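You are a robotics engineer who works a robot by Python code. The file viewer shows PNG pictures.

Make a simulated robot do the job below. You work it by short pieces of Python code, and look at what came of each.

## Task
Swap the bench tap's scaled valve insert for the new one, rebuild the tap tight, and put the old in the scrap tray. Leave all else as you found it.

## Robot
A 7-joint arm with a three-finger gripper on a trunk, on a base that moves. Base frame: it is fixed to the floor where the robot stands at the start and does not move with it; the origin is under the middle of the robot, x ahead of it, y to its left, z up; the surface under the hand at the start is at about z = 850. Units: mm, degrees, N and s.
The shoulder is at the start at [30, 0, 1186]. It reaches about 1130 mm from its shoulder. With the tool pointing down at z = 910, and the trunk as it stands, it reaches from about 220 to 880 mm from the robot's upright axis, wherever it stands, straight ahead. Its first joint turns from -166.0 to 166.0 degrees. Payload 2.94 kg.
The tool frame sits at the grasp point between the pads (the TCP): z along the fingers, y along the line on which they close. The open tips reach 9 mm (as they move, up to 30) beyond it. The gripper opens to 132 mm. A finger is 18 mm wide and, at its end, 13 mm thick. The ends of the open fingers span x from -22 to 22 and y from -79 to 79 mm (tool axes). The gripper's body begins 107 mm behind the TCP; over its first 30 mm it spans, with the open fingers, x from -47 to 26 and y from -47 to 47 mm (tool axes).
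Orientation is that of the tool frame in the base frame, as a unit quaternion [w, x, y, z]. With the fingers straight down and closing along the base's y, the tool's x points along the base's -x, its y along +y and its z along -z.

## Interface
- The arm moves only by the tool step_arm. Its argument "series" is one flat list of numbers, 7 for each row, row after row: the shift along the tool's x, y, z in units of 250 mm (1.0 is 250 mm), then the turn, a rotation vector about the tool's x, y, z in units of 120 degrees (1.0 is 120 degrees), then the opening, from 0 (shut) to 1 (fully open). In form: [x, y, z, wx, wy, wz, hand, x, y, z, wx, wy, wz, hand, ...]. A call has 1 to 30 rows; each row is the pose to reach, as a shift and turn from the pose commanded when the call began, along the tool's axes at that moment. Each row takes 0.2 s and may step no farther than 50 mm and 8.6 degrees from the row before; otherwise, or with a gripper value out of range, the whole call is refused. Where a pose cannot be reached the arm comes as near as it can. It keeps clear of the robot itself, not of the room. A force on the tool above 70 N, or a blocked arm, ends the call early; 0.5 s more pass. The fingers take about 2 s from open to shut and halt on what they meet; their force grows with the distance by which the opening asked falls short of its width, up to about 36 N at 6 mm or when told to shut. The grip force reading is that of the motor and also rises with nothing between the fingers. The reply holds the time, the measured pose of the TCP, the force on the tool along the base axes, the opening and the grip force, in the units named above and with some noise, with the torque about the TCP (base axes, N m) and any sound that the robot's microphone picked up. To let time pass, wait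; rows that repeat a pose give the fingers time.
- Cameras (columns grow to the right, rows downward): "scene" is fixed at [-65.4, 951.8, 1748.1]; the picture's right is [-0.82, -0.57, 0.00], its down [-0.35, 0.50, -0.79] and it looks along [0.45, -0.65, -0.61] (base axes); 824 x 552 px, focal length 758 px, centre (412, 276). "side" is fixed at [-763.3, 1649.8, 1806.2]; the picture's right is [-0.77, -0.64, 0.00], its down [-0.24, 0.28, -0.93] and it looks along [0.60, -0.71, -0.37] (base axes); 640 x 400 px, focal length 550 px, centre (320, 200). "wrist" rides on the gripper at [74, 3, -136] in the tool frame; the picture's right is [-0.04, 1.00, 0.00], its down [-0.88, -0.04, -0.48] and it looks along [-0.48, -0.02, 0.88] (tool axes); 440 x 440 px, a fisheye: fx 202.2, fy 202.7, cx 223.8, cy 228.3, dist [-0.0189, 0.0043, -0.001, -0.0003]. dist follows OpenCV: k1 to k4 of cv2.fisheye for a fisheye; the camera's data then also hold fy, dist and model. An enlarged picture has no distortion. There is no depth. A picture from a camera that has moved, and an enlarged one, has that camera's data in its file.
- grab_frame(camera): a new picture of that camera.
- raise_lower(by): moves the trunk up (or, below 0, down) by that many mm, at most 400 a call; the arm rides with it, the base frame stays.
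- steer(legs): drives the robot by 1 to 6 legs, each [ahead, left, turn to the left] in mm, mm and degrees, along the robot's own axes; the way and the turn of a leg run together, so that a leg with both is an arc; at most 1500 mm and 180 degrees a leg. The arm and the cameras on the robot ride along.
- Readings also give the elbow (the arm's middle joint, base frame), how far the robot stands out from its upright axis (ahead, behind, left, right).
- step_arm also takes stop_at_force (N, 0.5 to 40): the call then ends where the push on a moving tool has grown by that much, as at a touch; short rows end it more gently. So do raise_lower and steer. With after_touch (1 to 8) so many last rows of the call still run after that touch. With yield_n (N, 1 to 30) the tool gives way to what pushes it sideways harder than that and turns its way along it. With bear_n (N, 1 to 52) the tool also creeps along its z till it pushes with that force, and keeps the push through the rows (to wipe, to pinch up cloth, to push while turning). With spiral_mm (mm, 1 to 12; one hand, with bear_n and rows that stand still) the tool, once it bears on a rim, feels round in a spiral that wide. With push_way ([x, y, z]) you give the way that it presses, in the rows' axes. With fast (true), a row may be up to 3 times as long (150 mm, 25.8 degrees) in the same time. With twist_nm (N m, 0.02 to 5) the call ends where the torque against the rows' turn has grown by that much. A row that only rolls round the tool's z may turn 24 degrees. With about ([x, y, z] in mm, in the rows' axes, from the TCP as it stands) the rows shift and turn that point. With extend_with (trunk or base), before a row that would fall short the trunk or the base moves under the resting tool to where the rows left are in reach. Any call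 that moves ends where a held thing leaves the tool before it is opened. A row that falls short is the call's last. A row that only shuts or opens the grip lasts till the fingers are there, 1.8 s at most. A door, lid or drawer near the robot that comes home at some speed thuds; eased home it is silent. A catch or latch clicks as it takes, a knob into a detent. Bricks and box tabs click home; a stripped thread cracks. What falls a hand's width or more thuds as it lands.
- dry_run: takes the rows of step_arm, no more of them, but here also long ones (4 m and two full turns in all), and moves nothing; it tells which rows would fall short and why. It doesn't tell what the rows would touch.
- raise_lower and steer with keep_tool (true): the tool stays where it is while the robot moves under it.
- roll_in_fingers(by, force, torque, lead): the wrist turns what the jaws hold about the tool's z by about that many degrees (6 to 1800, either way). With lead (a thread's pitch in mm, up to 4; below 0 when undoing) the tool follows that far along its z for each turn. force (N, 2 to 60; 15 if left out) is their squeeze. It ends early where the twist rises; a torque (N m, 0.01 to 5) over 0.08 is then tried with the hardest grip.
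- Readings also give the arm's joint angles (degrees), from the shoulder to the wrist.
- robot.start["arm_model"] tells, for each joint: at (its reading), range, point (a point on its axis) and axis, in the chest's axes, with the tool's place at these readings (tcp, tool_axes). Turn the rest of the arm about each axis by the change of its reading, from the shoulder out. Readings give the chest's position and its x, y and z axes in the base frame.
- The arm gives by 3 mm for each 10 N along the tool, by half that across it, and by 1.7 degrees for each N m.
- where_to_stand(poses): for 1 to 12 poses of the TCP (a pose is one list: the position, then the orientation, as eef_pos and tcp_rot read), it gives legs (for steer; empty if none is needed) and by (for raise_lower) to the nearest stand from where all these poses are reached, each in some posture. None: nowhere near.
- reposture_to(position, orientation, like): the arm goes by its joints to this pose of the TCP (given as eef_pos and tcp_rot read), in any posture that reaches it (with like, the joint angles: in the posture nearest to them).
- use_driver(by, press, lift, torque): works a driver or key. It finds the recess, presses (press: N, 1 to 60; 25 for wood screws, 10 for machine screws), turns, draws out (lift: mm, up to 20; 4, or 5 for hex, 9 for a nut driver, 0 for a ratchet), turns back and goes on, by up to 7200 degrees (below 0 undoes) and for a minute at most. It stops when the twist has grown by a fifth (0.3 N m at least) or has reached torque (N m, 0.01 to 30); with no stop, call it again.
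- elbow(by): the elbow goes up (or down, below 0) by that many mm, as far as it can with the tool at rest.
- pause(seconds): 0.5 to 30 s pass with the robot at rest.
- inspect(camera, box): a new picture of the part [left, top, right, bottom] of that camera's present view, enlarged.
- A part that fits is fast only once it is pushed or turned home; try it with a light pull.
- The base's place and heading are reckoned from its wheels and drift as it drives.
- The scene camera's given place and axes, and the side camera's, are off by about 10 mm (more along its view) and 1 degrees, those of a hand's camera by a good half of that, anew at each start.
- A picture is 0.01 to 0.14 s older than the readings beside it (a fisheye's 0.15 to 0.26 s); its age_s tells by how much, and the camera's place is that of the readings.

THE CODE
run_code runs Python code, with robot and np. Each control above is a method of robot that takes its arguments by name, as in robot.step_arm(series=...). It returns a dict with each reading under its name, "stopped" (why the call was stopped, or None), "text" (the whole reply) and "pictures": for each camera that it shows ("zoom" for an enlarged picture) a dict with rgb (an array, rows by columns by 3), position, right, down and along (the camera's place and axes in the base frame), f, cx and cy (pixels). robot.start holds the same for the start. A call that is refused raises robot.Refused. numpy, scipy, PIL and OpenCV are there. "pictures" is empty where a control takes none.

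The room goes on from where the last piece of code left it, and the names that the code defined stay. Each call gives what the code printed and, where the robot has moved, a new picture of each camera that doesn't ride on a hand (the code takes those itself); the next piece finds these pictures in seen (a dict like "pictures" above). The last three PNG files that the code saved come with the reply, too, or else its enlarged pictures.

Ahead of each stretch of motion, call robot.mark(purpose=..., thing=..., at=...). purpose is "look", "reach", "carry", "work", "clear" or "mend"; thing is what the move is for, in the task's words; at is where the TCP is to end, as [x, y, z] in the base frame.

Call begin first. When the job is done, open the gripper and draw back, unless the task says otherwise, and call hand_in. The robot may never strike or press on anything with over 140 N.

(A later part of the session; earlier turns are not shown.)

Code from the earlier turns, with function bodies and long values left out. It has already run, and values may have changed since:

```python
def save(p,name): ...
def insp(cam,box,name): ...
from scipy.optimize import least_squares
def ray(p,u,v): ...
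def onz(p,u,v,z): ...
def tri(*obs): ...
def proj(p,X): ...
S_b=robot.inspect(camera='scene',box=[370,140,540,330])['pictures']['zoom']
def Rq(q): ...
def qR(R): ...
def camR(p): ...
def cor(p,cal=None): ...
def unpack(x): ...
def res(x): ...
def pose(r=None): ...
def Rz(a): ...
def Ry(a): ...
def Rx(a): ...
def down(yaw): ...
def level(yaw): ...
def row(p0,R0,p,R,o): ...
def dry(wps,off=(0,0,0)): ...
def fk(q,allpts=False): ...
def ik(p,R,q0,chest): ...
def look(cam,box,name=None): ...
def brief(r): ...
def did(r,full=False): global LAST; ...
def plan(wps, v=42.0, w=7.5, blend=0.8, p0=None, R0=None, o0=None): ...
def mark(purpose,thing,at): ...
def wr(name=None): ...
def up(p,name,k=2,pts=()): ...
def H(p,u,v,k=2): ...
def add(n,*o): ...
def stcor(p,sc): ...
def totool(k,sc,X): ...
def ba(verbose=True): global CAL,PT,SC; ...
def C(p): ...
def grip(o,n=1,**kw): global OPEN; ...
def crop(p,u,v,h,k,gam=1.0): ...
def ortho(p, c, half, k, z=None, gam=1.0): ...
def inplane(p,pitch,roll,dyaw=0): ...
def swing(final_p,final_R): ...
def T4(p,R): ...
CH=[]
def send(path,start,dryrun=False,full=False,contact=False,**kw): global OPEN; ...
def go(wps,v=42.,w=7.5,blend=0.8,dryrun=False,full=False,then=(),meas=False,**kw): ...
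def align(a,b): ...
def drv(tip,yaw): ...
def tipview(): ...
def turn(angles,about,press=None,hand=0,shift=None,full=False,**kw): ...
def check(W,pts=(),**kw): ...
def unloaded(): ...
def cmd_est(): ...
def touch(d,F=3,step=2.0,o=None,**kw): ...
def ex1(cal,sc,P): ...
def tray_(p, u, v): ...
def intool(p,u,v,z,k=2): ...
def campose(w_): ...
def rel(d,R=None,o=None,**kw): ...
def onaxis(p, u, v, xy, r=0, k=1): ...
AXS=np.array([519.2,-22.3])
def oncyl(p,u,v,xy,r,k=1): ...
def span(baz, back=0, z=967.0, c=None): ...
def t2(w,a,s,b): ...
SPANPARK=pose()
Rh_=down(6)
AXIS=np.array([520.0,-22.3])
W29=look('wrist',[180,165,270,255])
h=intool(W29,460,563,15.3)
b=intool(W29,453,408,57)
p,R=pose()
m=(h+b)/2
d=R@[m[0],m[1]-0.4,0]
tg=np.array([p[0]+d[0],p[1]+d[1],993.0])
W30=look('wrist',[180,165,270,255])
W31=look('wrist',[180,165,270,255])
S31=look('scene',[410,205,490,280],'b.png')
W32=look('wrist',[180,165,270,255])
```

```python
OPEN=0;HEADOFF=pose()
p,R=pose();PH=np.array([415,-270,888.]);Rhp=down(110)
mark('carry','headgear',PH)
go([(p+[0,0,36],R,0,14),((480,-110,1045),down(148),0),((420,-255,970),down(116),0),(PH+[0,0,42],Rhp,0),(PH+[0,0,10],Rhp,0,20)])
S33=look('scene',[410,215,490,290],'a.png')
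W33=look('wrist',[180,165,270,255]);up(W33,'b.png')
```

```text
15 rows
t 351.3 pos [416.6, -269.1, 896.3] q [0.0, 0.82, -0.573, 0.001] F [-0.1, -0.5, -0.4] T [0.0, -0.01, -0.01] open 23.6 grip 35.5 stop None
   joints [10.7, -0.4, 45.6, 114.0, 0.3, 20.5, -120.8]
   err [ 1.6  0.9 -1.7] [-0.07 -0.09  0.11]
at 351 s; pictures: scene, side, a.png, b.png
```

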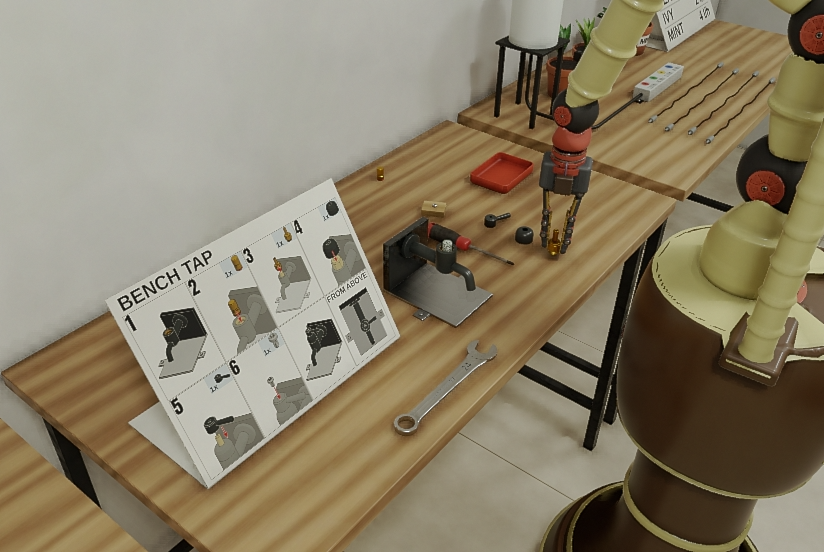

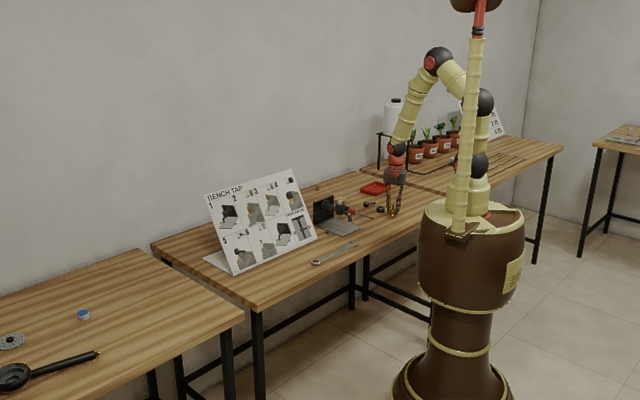

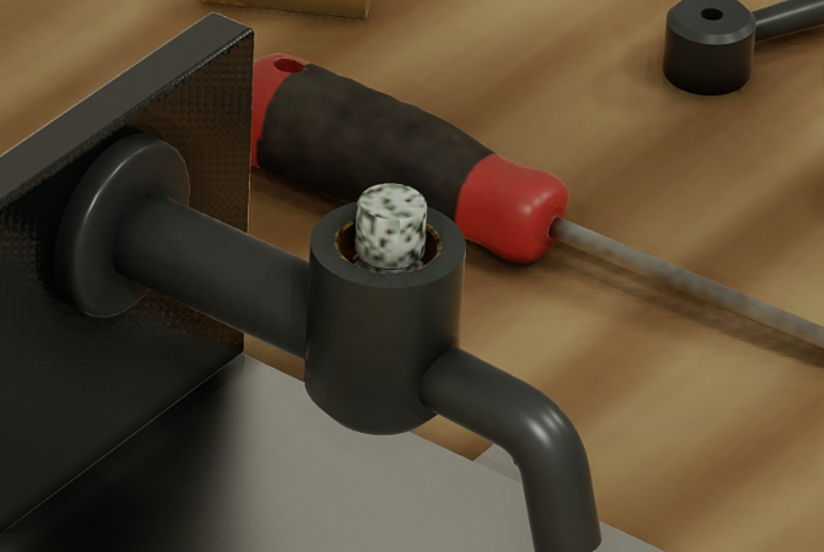

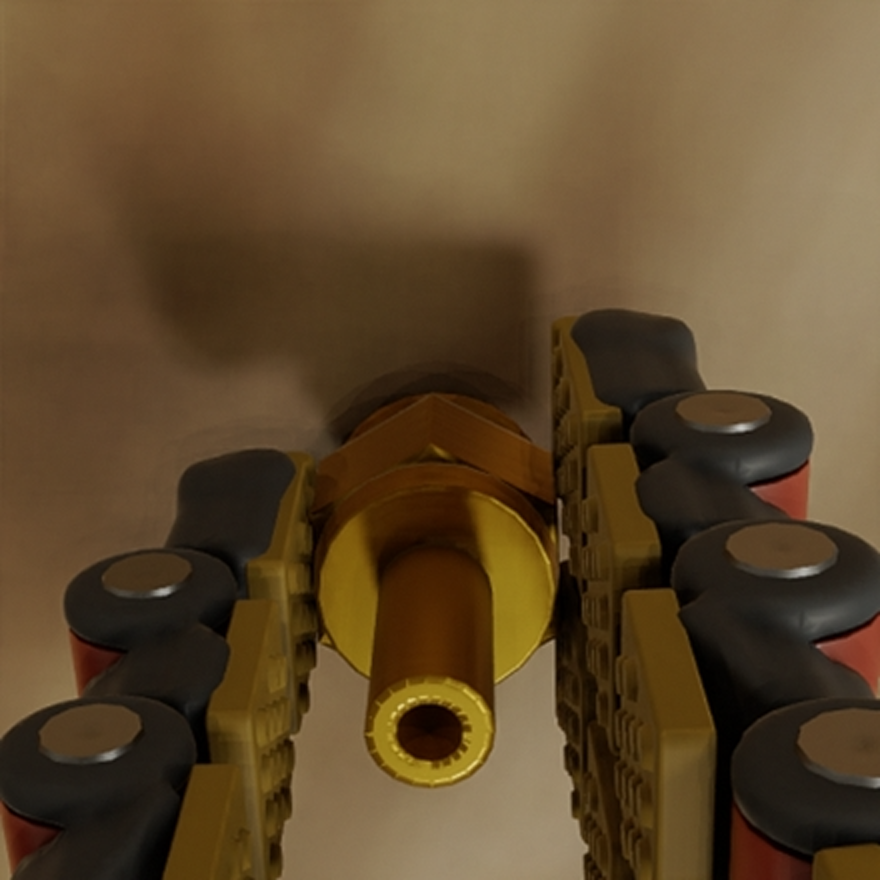

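```python
print('old insert top',onaxis(S33,392,202,AXS),onaxis(S33,356,215,AXS),onaxis(S33,427,215,AXS))
r=touch([0,0,-14],3,2,o=0)
HEADPARK=pose()
mark('clear','headgear',HEADPARK[0]+[0,0,55])
grip(37)
p,R=pose();Ri=down(45)
mark('reach','old valve insert',[*AXIS,993.5])
go([(p+[0,0,68],R,37,30),((460,-160,1020),down(80),34),((512,-42,1040),Ri,30),((*AXIS,1032),Rh_@Rz(-39),30),((*AXIS,1014),Ri,30,20)])
W34=look('wrist',[180,165,270,255]);up(W34,'a.png')
S34=look('scene',[500,205,590,275],'b.png')
```

```text
old insert top (array([518.92, -22.46, 972.96]), -0.3207967654215205) (array([526.27, -18.03, 968.6 ]), 8.262673120603923) (array([511.41, -26.84, 969.77]), -9.016141922573015)
time_s: 352.9
eef_pos: [416.6, -269.3, 890.5]
tcp_rot: [-0.001, 0.82, -0.573, 0.0]
force: [-1.2, -0.1, 1.0]
torque: [0.0, 0.0, 0.01]
opening: 23.6
finger_force: 36.4
joint angles: [11.0, 0.4, 46.2, 113.6, 0.4, 19.7, -121.2]
elbow: [236.4, -235.8, 1535.9]
joints allow a turn about the tool's z of: [290.0, -50.0]
trunk travel left (down, up): [-251.0, 289.0]
robot x, y, heading: [17.8, -200.2, 0.4]
stands out: [456.0, 277.0, 270.0, 270.0]
chest position: [21.0, -201.6, 1186.8]
chest axes: [[1.0, 0.005, -0.0031], [-0.005, 1.0, -0.0004], [0.0031, 0.0004, 1.0]]
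stopped in row 6: the force on the tool changed by as much as was asked; the commanded pose now lies on the row's line, as far along as the tool got
t 353.8 pos [417.2, -268.3, 889.5] q [0.001, 0.82, -0.573, 0.0] F [0.5, -0.8, 0.1] T [0.0, 0.01, -0.01] open 36.9 grip 0.0 stop None
   joints [10.8, 0.3, 46.2, 113.6, 0.3, 19.6, -121.0]
15 rows
t 357.9 pos [519.4, -23.7, 1015.8] q [0.002, -0.382, 0.924, 0.002] F [-0.1, -0.2, -0.3] T [0.01, -0.05, 0.02] open 30.0 grip 0.0 stop None
   joints [-20.1, 4.7, 32.8, 99.8, 0.4, 42.2, -24.9]
   err [-0.6 -1.4  1.8] [ 0.3  -0.12 -0.08]
at 358 s; pictures: scene, side, a.png, b.png
```

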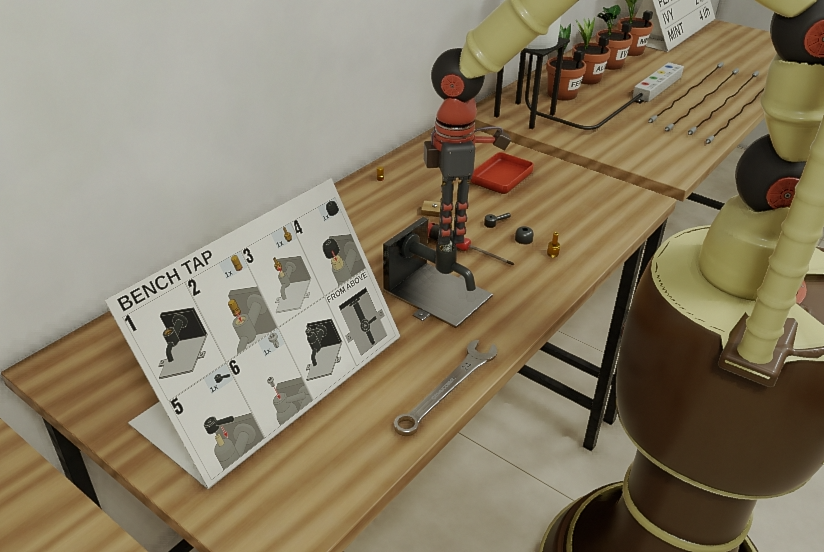

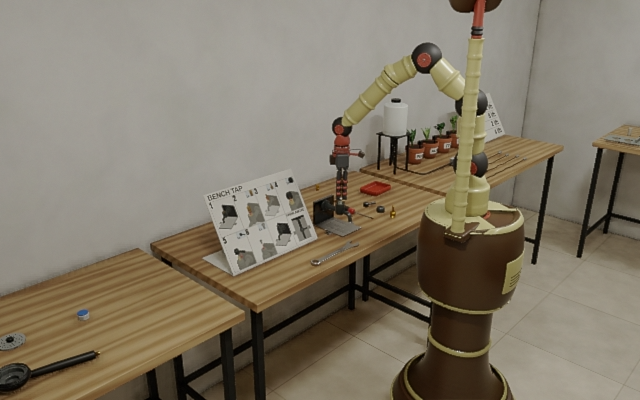

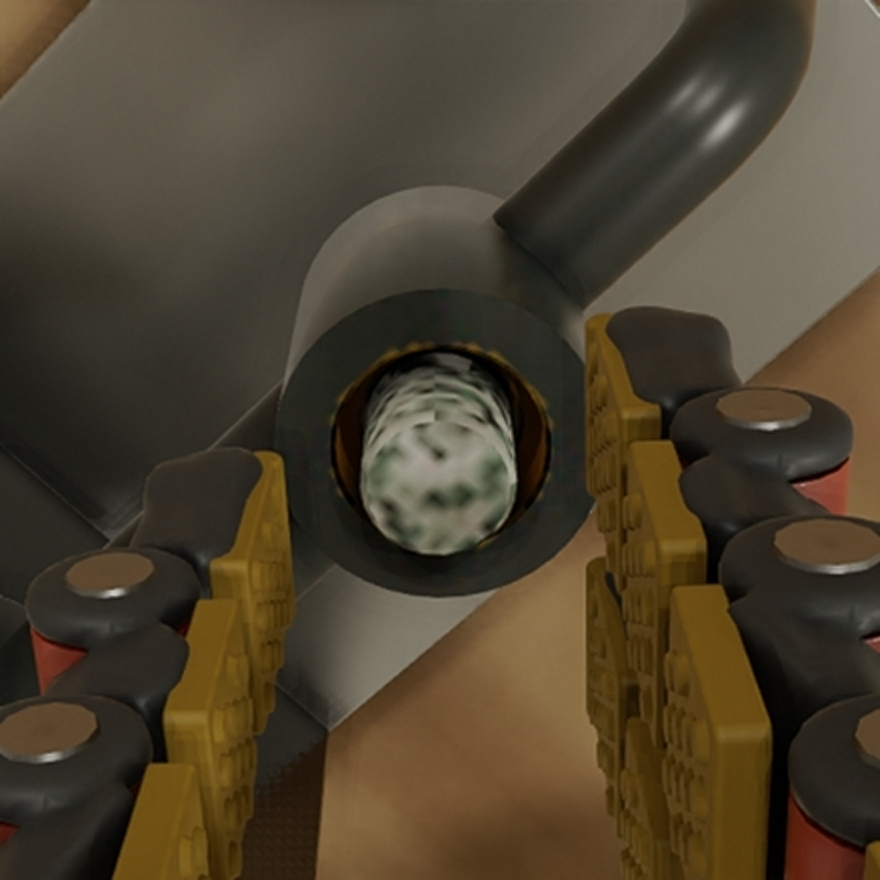

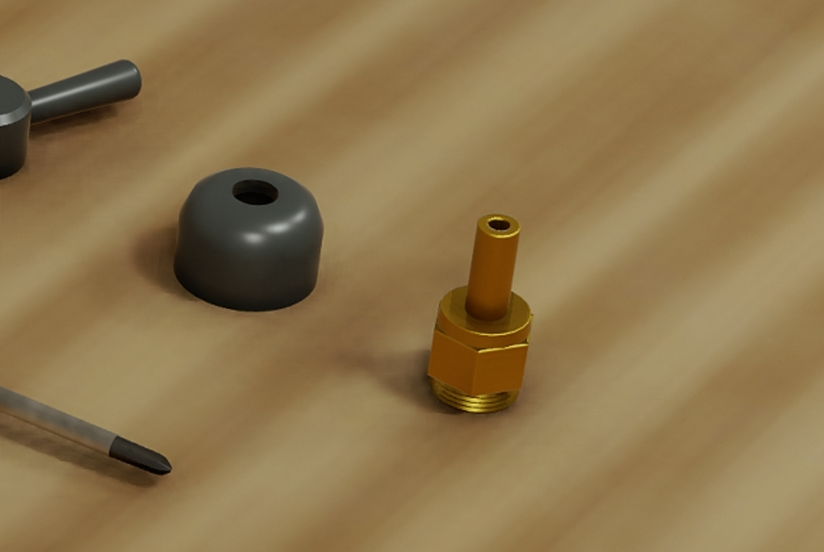

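```python
h=intool(W34,439,484,42.8);b=intool(W34,441,447,54.8);print(h,b)
p,R=pose();m=h;d=R@[m[0],m[1]-0.9,0];tg=np.array([p[0]+d[0],p[1]+d[1],993.0])
go([(tg,R,25)],v=14,blend=0.5,meas=True,then=[0])
OLD0=pose()
W35=look('wrist',[180,165,270,255]);up(W35,'a.png')
mark('carry','old valve insert',tg+[0,0,36])
r=touch([0,0,36],25,4,o=0)
S35=look('scene',[410,205,490,280],'b.png')
W36=look('wrist',[180,165,270,255]);up(W36,'c.png')
```

```text
[-0.47  0.71 42.8 ] [-1.11  0.9  54.8 ]
4 rows
t 359.5 pos [519.5, -22.1, 992.9] q [0.0, -0.383, 0.924, 0.0] F [0.1, 0.8, 0.1] T [0.01, -0.01, -0.01] open 16.5 grip 33.5 stop None
   joints [-20.3, 6.4, 33.9, 99.4, 0.2, 40.0, -24.6]
   err [-0.37  1.4  -0.1 ] [-0.3   0.12  0.11]
t 361.8 pos [520.5, -24.5, 1029.0] q [0.0, -0.383, 0.924, 0.0] F [-0.2, -0.8, -0.5] T [-0.04, 0.0, -0.04] open 16.5 grip 36.4 stop None
   joints [-20.2, 4.0, 31.9, 99.7, 0.2, 44.1, -24.6]
at 362 s; pictures: scene, side, a.png, b.png, c.png
```

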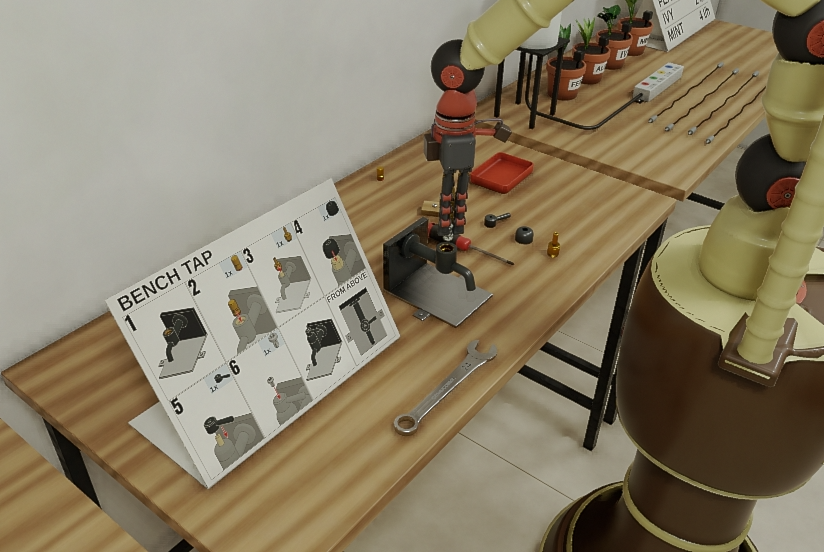

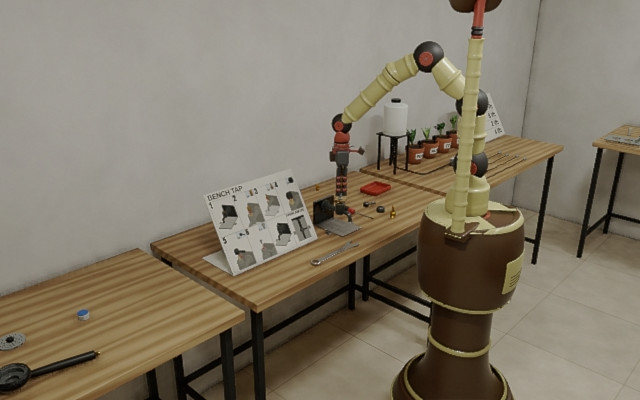

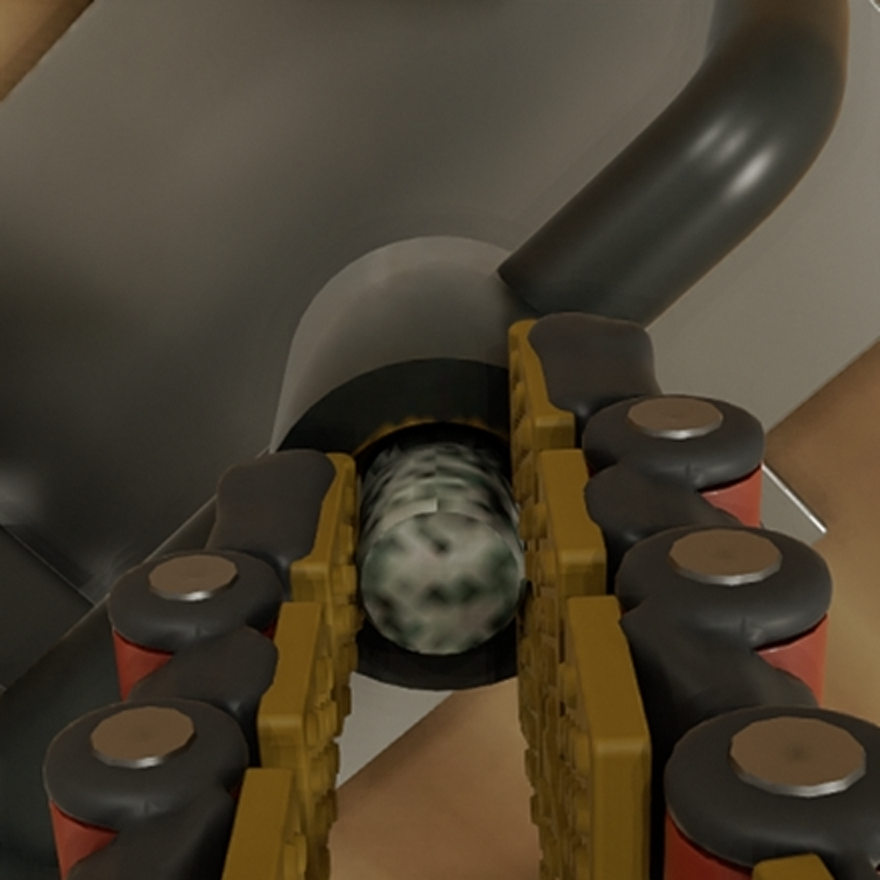

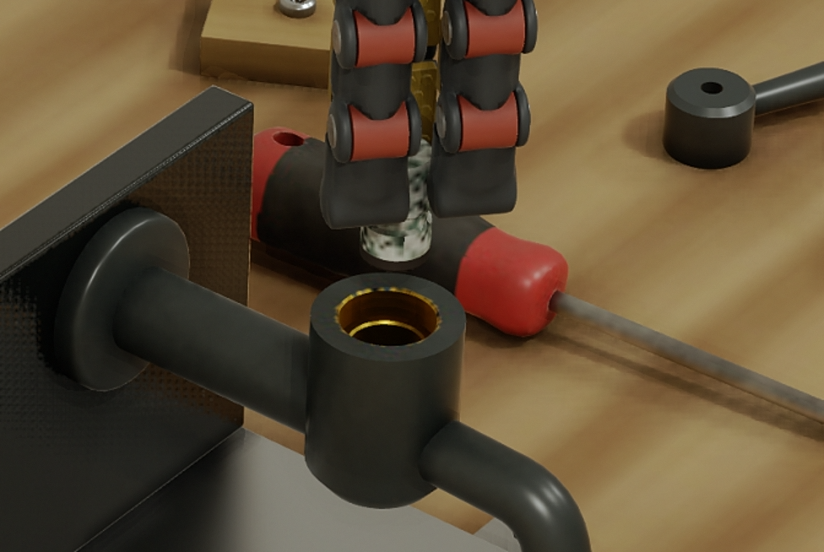

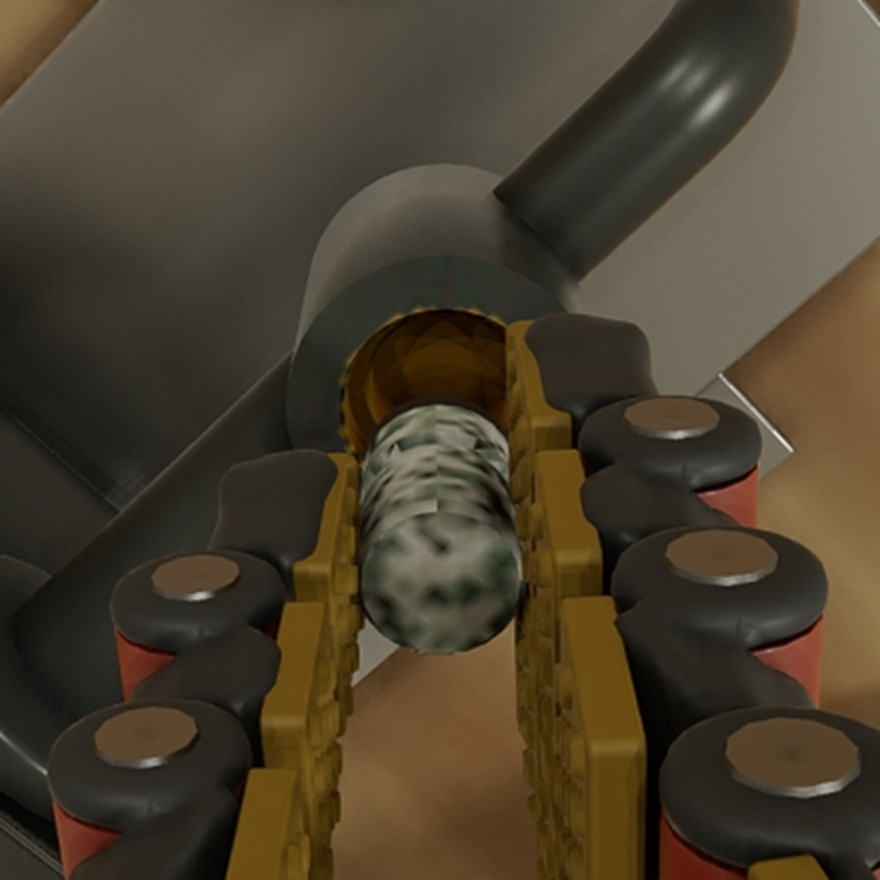

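```python
tc=np.mean([onz(cor(S_b),u,v,869) for u,v in [(540,35),(641,66),(556,136),(455,98)]],0);print(tc)
PTY=np.array([tc[0],tc[1]+10,903.]);Rty=down(5)
mark('carry','old valve insert',PTY)
go([((545,-110,1040),down(38),0),((PTY[0]-15,PTY[1]+45,985),down(10),0),(PTY+[0,0,45],Rty,0),(PTY+[0,0,9],Rty,0,20)])
r=touch([0,0,-16],3,2,o=0)
W37=wr();up(W37,'a.png')
S37=look('scene',[410,215,490,290],'b.png')
```

```text
[ 661.24 -496.18  869.  ]
17 rows
t 366.3 pos [660.6, -484.2, 910.8] q [0.001, -0.045, 0.999, 0.0] F [1.0, 0.4, 0.1] T [-0.02, 0.01, -0.01] open 16.5 grip 35.5 stop None
   joints [25.2, 33.9, 28.0, 72.1, 0.2, 45.6, -30.3]
   err [-0.64  1.98 -1.2 ] [ 0.   -0.11  0.16]
time_s: 368.0
eef_pos: [661.4, -485.8, 902.7]
tcp_rot: [0.002, -0.045, 0.999, 0.001]
force: [1.4, 0.2, 0.0]
torque: [-0.01, -0.02, -0.01]
opening: 16.5
finger_force: 35.6
joint angles: [25.2, 34.7, 28.2, 71.7, 0.3, 45.0, -30.4]
elbow: [360.0, -345.2, 1437.1]
joints allow a turn about the tool's z of: [200.0, -140.0]
trunk travel left (down, up): [-251.0, 289.0]
robot x, y, heading: [17.8, -200.2, 0.4]
stands out: [706.0, 277.0, 270.0, 346.0]
chest position: [24.4, -203.6, 1185.8]
chest axes: [[1.0, 0.005, -0.0055], [-0.005, 1.0, 0.0014], [0.0055, -0.0014, 1.0]]
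stopped in row 6: the force on the tool changed by as much as was asked; the commanded pose now lies on the row's line, as far along as the tool got
at 368 s; pictures: scene, side, a.png, b.png
```

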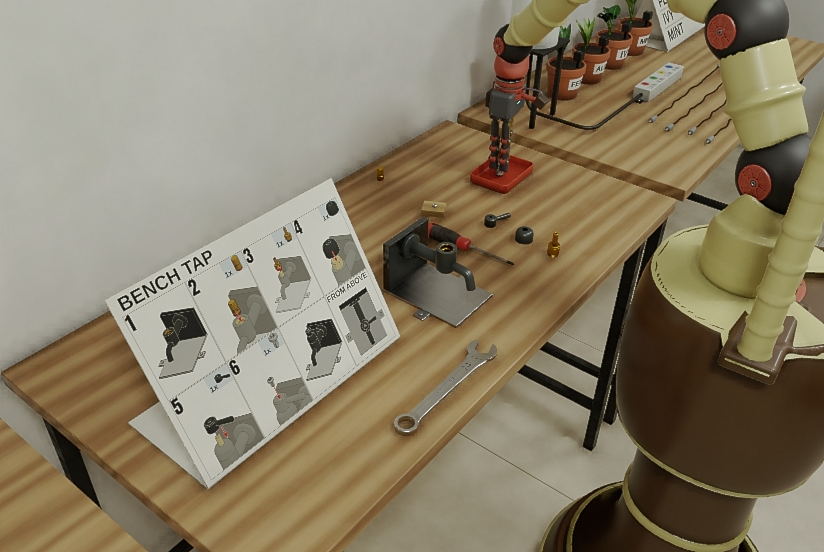

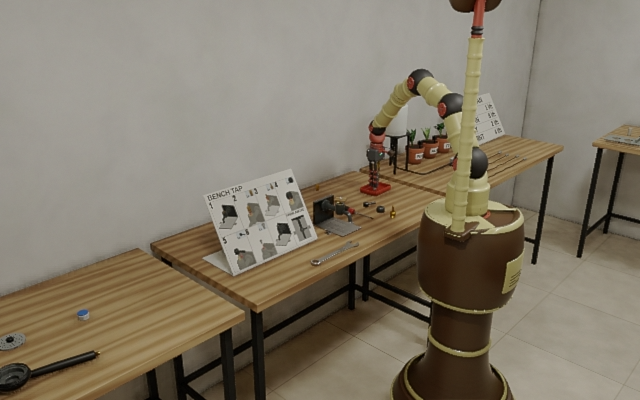

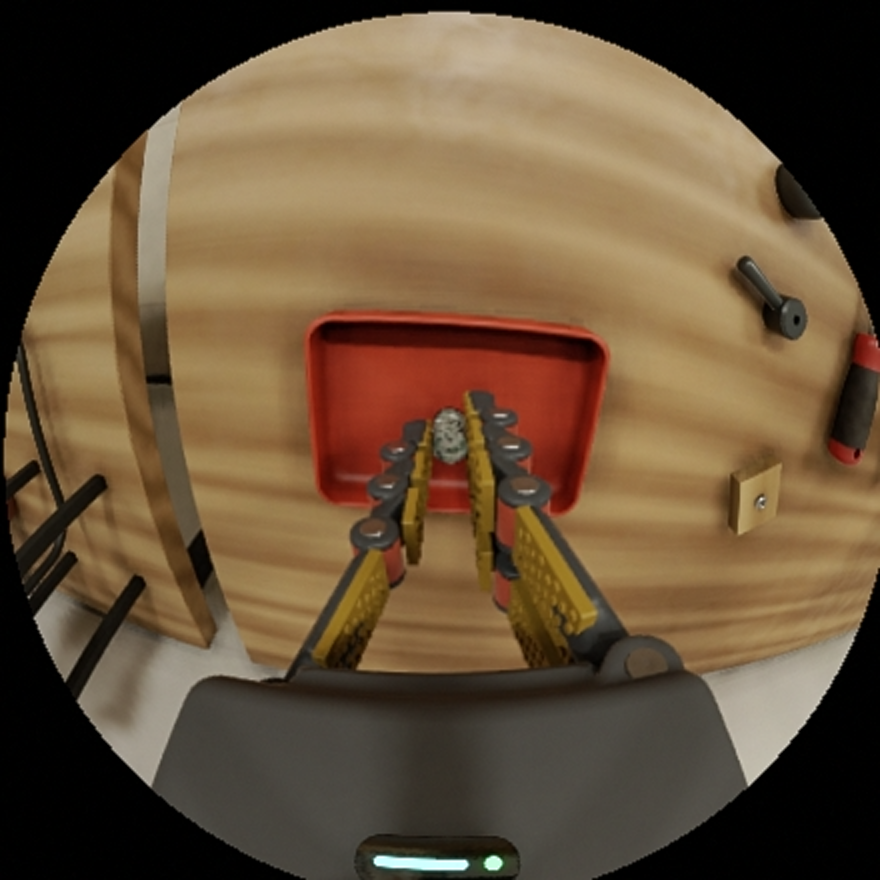

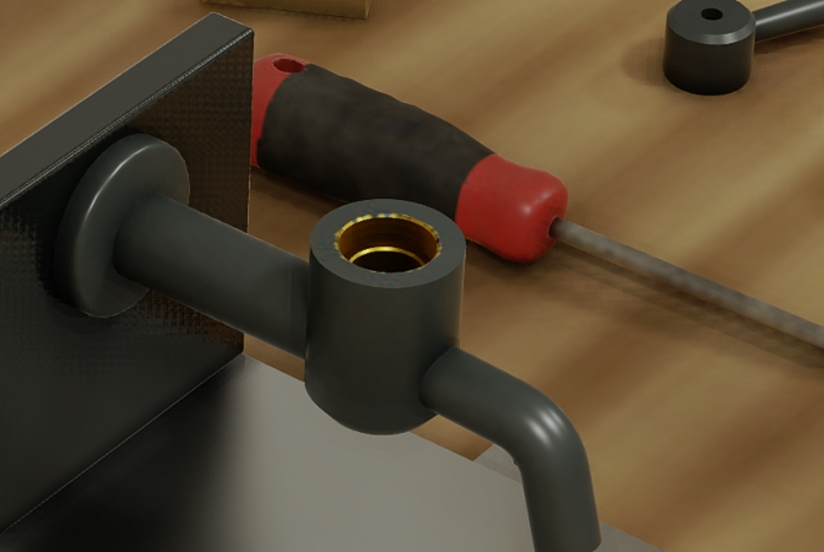

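```python
mark('clear','old valve insert',pose()[0]+[0,0,40])
grip(30)
p,R=pose();NI=PT['ins'].copy();Rn=down(5)
W=[(p+[0,0,45],R,30),((845,-338,962),Rn,30),((NI[0],NI[1],950),Rn,30),((NI[0],NI[1],924),Rn,30,20)]
go(W+[((NI[0],NI[1],900),Rn,30)],dryrun=True)
mark('reach','new valve insert',[NI[0],NI[1],900.5])
go(W)
W38=look('wrist',[180,165,270,255]);up(W38,'a.png')
S38=look('scene',[460,135,545,205],'b.png')
S38b=look('scene',[345,125,425,195],'c.png')
```

```text
t 368.8 pos [661.1, -485.8, 902.7] q [0.001, -0.045, 0.999, 0.001] F [-0.4, 0.7, -1.0] T [-0.03, 0.02, 0.04] open 29.7 grip 0.2 stop None
   joints [25.3, 34.7, 28.2, 71.7, 0.3, 45.1, -30.4]
13 rows
every row is in reach
12 rows
t 372.1 pos [879.5, -306.3, 924.0] q [0.0, -0.041, 0.999, 0.002] F [-0.4, -0.5, -0.2] T [-0.03, 0.0, 0.0] open 29.7 grip 0.0 stop None
   joints [7.6, 64.6, 9.3, 36.6, 0.4, 69.1, -12.2]
   err [-1.54  1.36  0.  ] [ 0.23  0.01 -0.3 ]
at 372 s; pictures: scene, side, a.png, b.png, c.png
```

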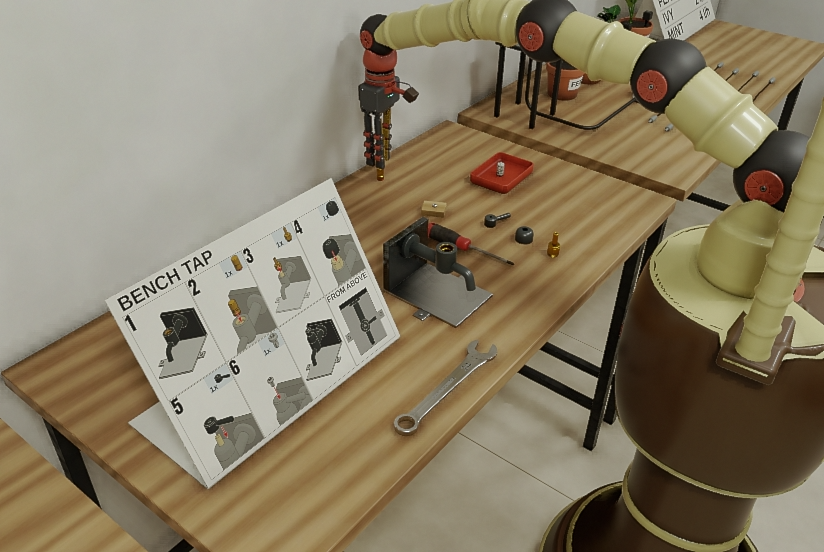

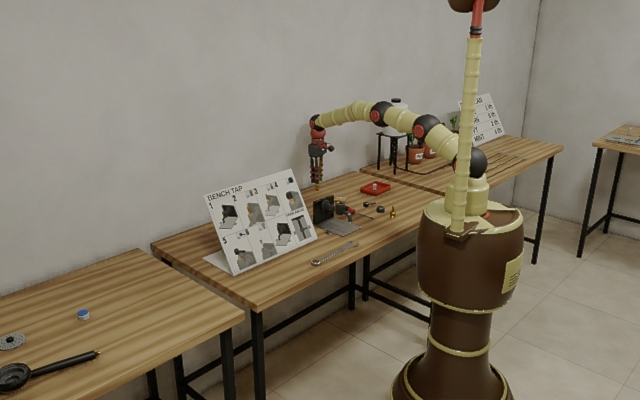

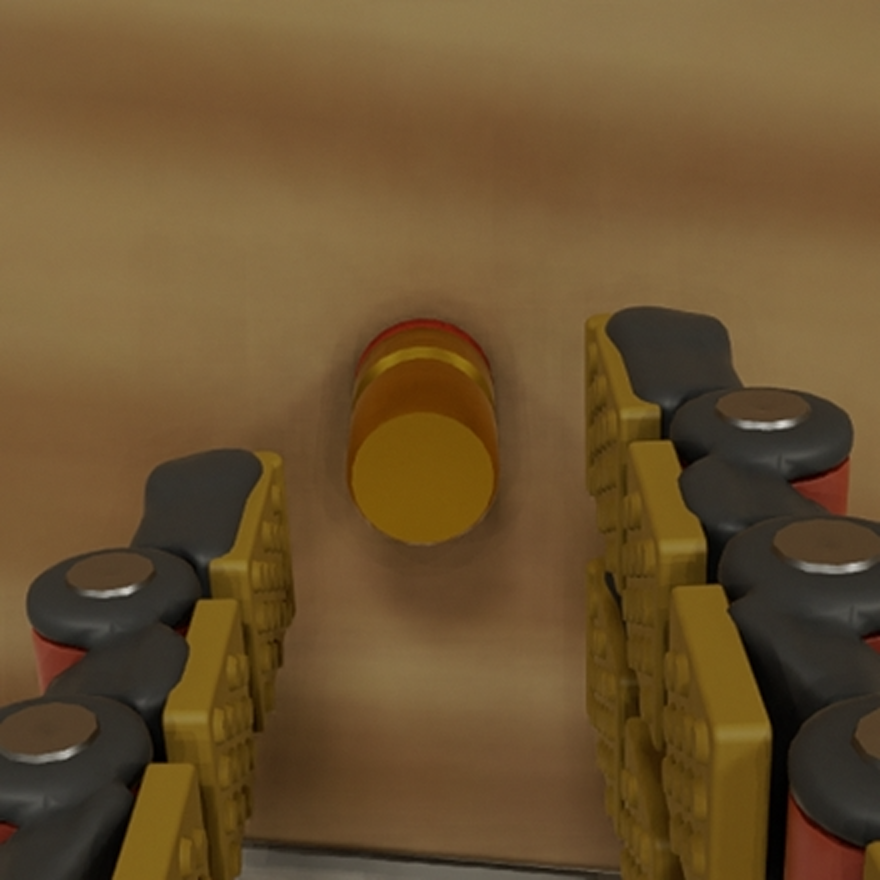

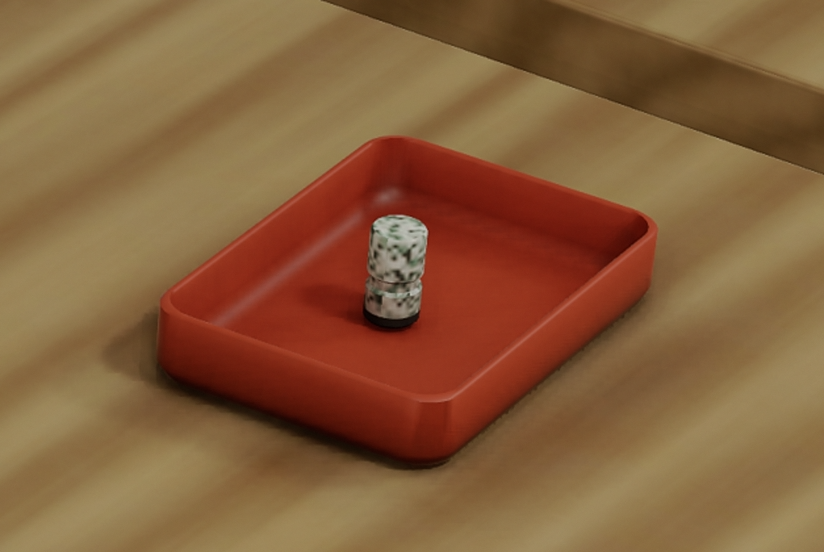

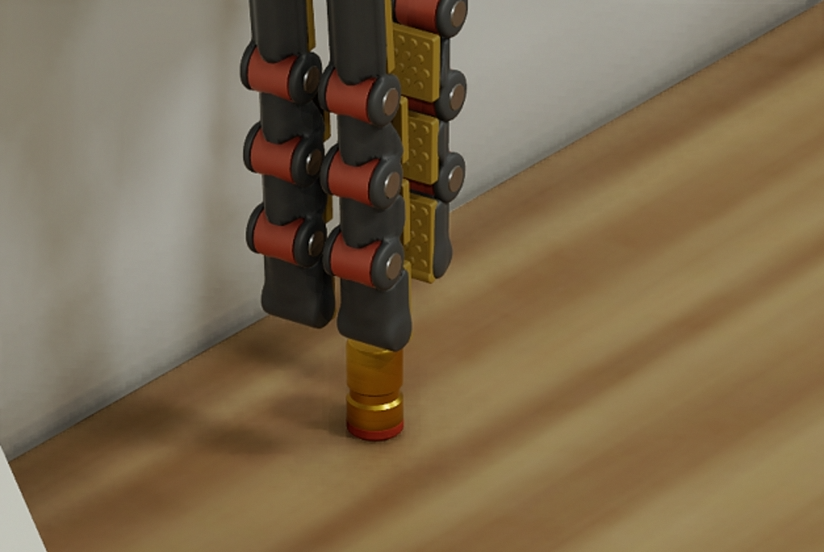

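```python
h=intool(W38,423,479,43.7);print(h)
p,R=pose();d=R@[h[0]+0.3,h[1]-0.9,0];tg=np.array([p[0]+d[0],p[1]+d[1],901.0])
go([(tg,R,25)],v=14,blend=0.5,meas=True,then=[0])
W39=look('wrist',[180,165,270,255]);up(W39,'c.png')
p,R=pose();Rn2=down(20)
mark('carry','new valve insert',[*AXIS,993.5])
go([(p+[-5,0,50],R,0,30),((700,-180,1040),down(12),0),((545,-42,1055),Rn2,0),((519.8,-22.8,1045),Rn2,0),((519.8,-22.8,1020),Rn2,0,18)])
W40=look('wrist',[180,165,270,255]);up(W40,'a.png')
S40=look('scene',[410,205,490,280],'b.png')
```

```text
[-0.21 -1.04 43.7 ]
4 rows
t 374.2 pos [881.2, -309.2, 899.7] q [-0.002, -0.04, 0.999, 0.001] F [0.1, -0.1, -0.6] T [-0.01, 0.01, -0.04] open 16.4 grip 35.4 stop None
   joints [7.8, 67.0, 9.2, 35.3, 0.1, 68.4, -12.2]
   err [ 1.63 -0.96 -1.3 ] [-0.12  0.22 -0.11]
17 rows
t 378.6 pos [520.0, -21.7, 1020.3] q [0.0, -0.172, 0.985, -0.002] F [0.4, -0.2, -0.3] T [0.05, -0.02, -0.02] open 16.4 grip 36.2 stop None
   joints [-20.5, 4.4, 33.2, 99.0, -0.1, 43.1, 1.1]
   err [0.2 1.1 0.3] [-0.23 -0.04 -0.19]
at 379 s; pictures: scene, side, c.png, a.png, b.png
```

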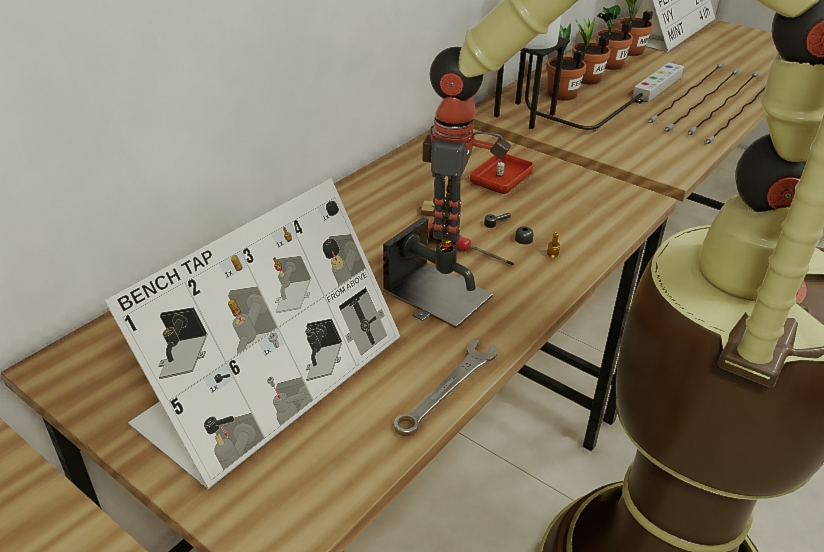

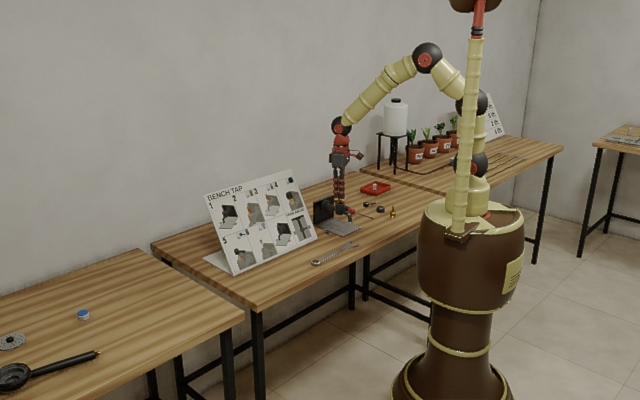

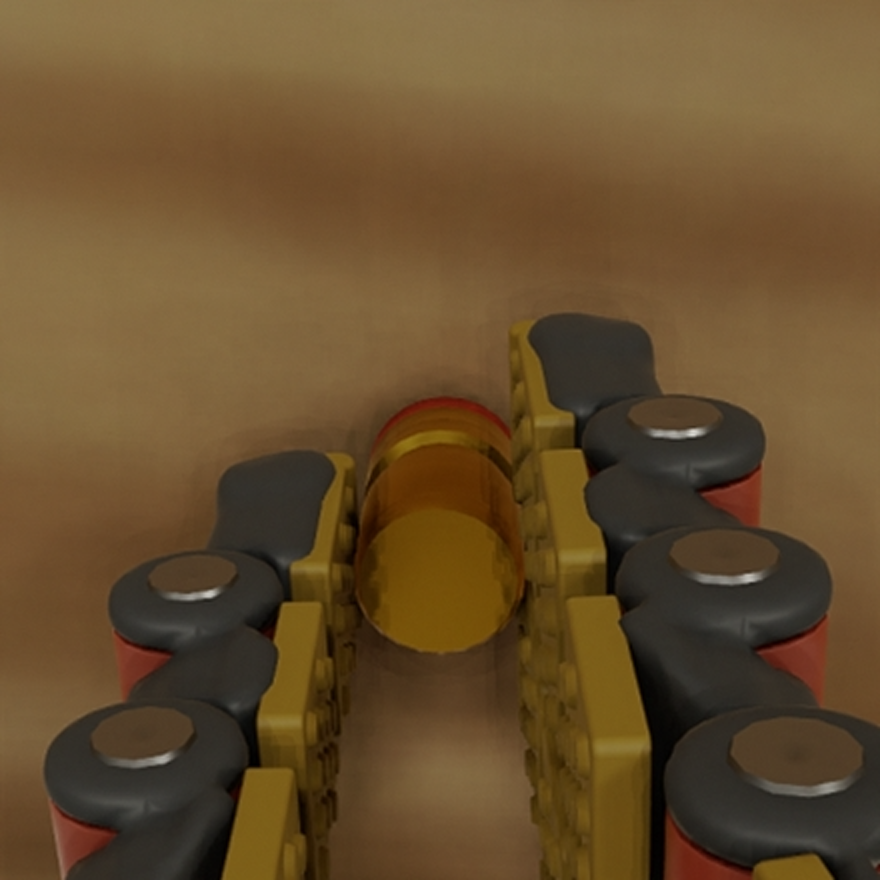

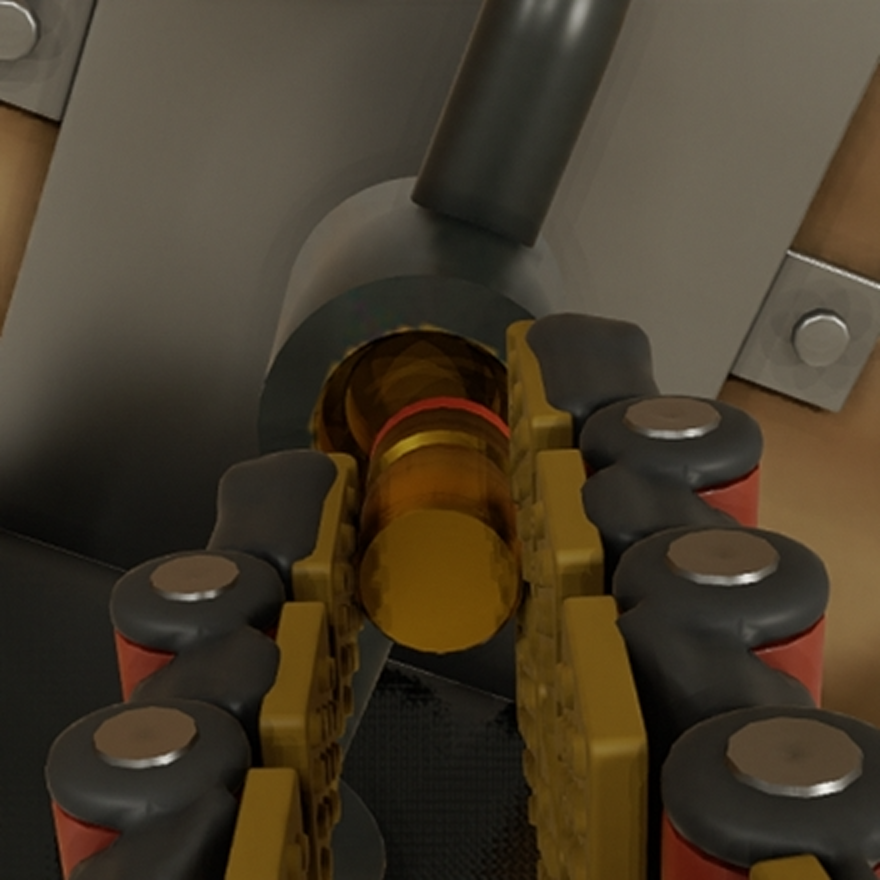

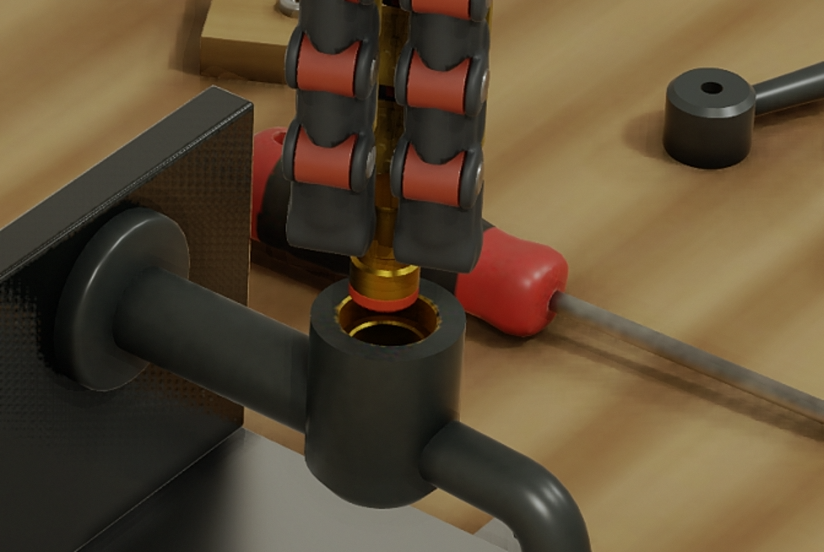

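```python
def circ(p,uvs,z,r=None):
    P=np.array([intool(p,u,v,z)[:2] for u,v in uvs]);r0=r or 10
    f=lambda x:np.linalg.norm(P-x[:2],axis=1)-(r or x[2])
    s=least_squares(f,np.r_[0,0,r0][:3 if r is None else 2]);return s.x,s.fun.round(2)
print('body',circ(W40,[(259,420),(272,360),(320,305),(421,275),(480,284),(525,306)],59.3,19))
print('bore',circ(W40,[(316,430),(330,378),(370,342),(421,330),(470,342),(503,365)],59.3))
print('seal',circ(W40,[(374,445),(392,417),(443,398),(485,408),(507,428)],51.0,8.3))
print('top',circ(W40,[(362,580),(440,510),(518,580),(440,652)],20.0))
print('old at seat',circ(W35,[(362,582),(440,512),(521,582),(440,654)],20.0),circ(W35,[(285,440),(350,383),(440,358),(500,367),(440,689)],32,19))
print(onaxis(S40,385,293,AXS),onaxis(S37,388,243,AXS))
```

```text
body (array([-0.76, -1.48]), array([-0.03,  0.17,  0.02, -0.24, -0.04,  0.25]))
bore (array([-0.9 , -1.39, 12.42]), array([-0.04,  0.04,  0.02, -0.  , -0.1 ,  0.07]))
seal (array([-1.82,  1.27]), array([ 0.06,  0.05, -0.12,  0.02,  0.09]))
top (array([-1.06,  0.82,  7.78]), array([-0.07,  0.07, -0.07,  0.07]))
old at seat (array([-1.28,  0.96,  7.86]), array([-0.,  0., -0.,  0.])) (array([-1.12,  1.06]), array([ 0.07, -0.12,  0.08,  0.01,  0.02]))
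(array([520.18, -21.72, 967.74]), 1.1398462880599498) (array([519.27, -22.26, 960.82]), 0.07938373049801964)
at 379 s; pictures: none, as the robot has not moved
```

```python
p,R=pose();d=R@[0.5,-2.55,0]
mark('work','new valve insert',[p[0]+d[0],p[1]+d[1],993])
go([(p+d+[0,0,-5],R,0),(p+d+[0,0,-31],R,0)],v=3.5,blend=0.3,meas=True,stop_at_force=8)
W41=look('wrist',[180,165,270,255]);up(W41,'a.png')
S41=look('scene',[410,205,490,280],'b.png')
print(campose(W35)[0],campose(W41)[0])
```

```text
10 rows
time_s: 380.6
eef_pos: [521.4, -25.6, 1003.8]
tcp_rot: [0.0, -0.172, 0.985, -0.002]
force: [0.0, 0.4, 0.3]
torque: [0.01, -0.02, -0.02]
opening: 16.4
finger_force: 35.9
joint angles: [-20.2, 5.3, 34.1, 99.1, -0.2, 41.3, 0.8]
elbow: [228.0, -136.7, 1556.6]
joints allow a turn about the tool's z of: [170.0, -170.0]
trunk travel left (down, up): [-251.0, 289.0]
robot x, y, heading: [17.8, -200.2, 0.4]
stands out: [567.0, 277.0, 272.0, 270.0]
chest position: [22.3, -199.9, 1187.0]
chest axes: [[1.0, 0.005, -0.004], [-0.005, 1.0, -0.0022], [0.004, 0.0023, 1.0]]
stopped in row 7: the force on the tool changed by as much as was asked; the commanded pose now lies on the row's line, as far along as the tool got
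[518.97 -23.67 992.08] [ 520.72  -25.5  1003.66]
at 381 s; pictures: scene, side, a.png, b.png
```

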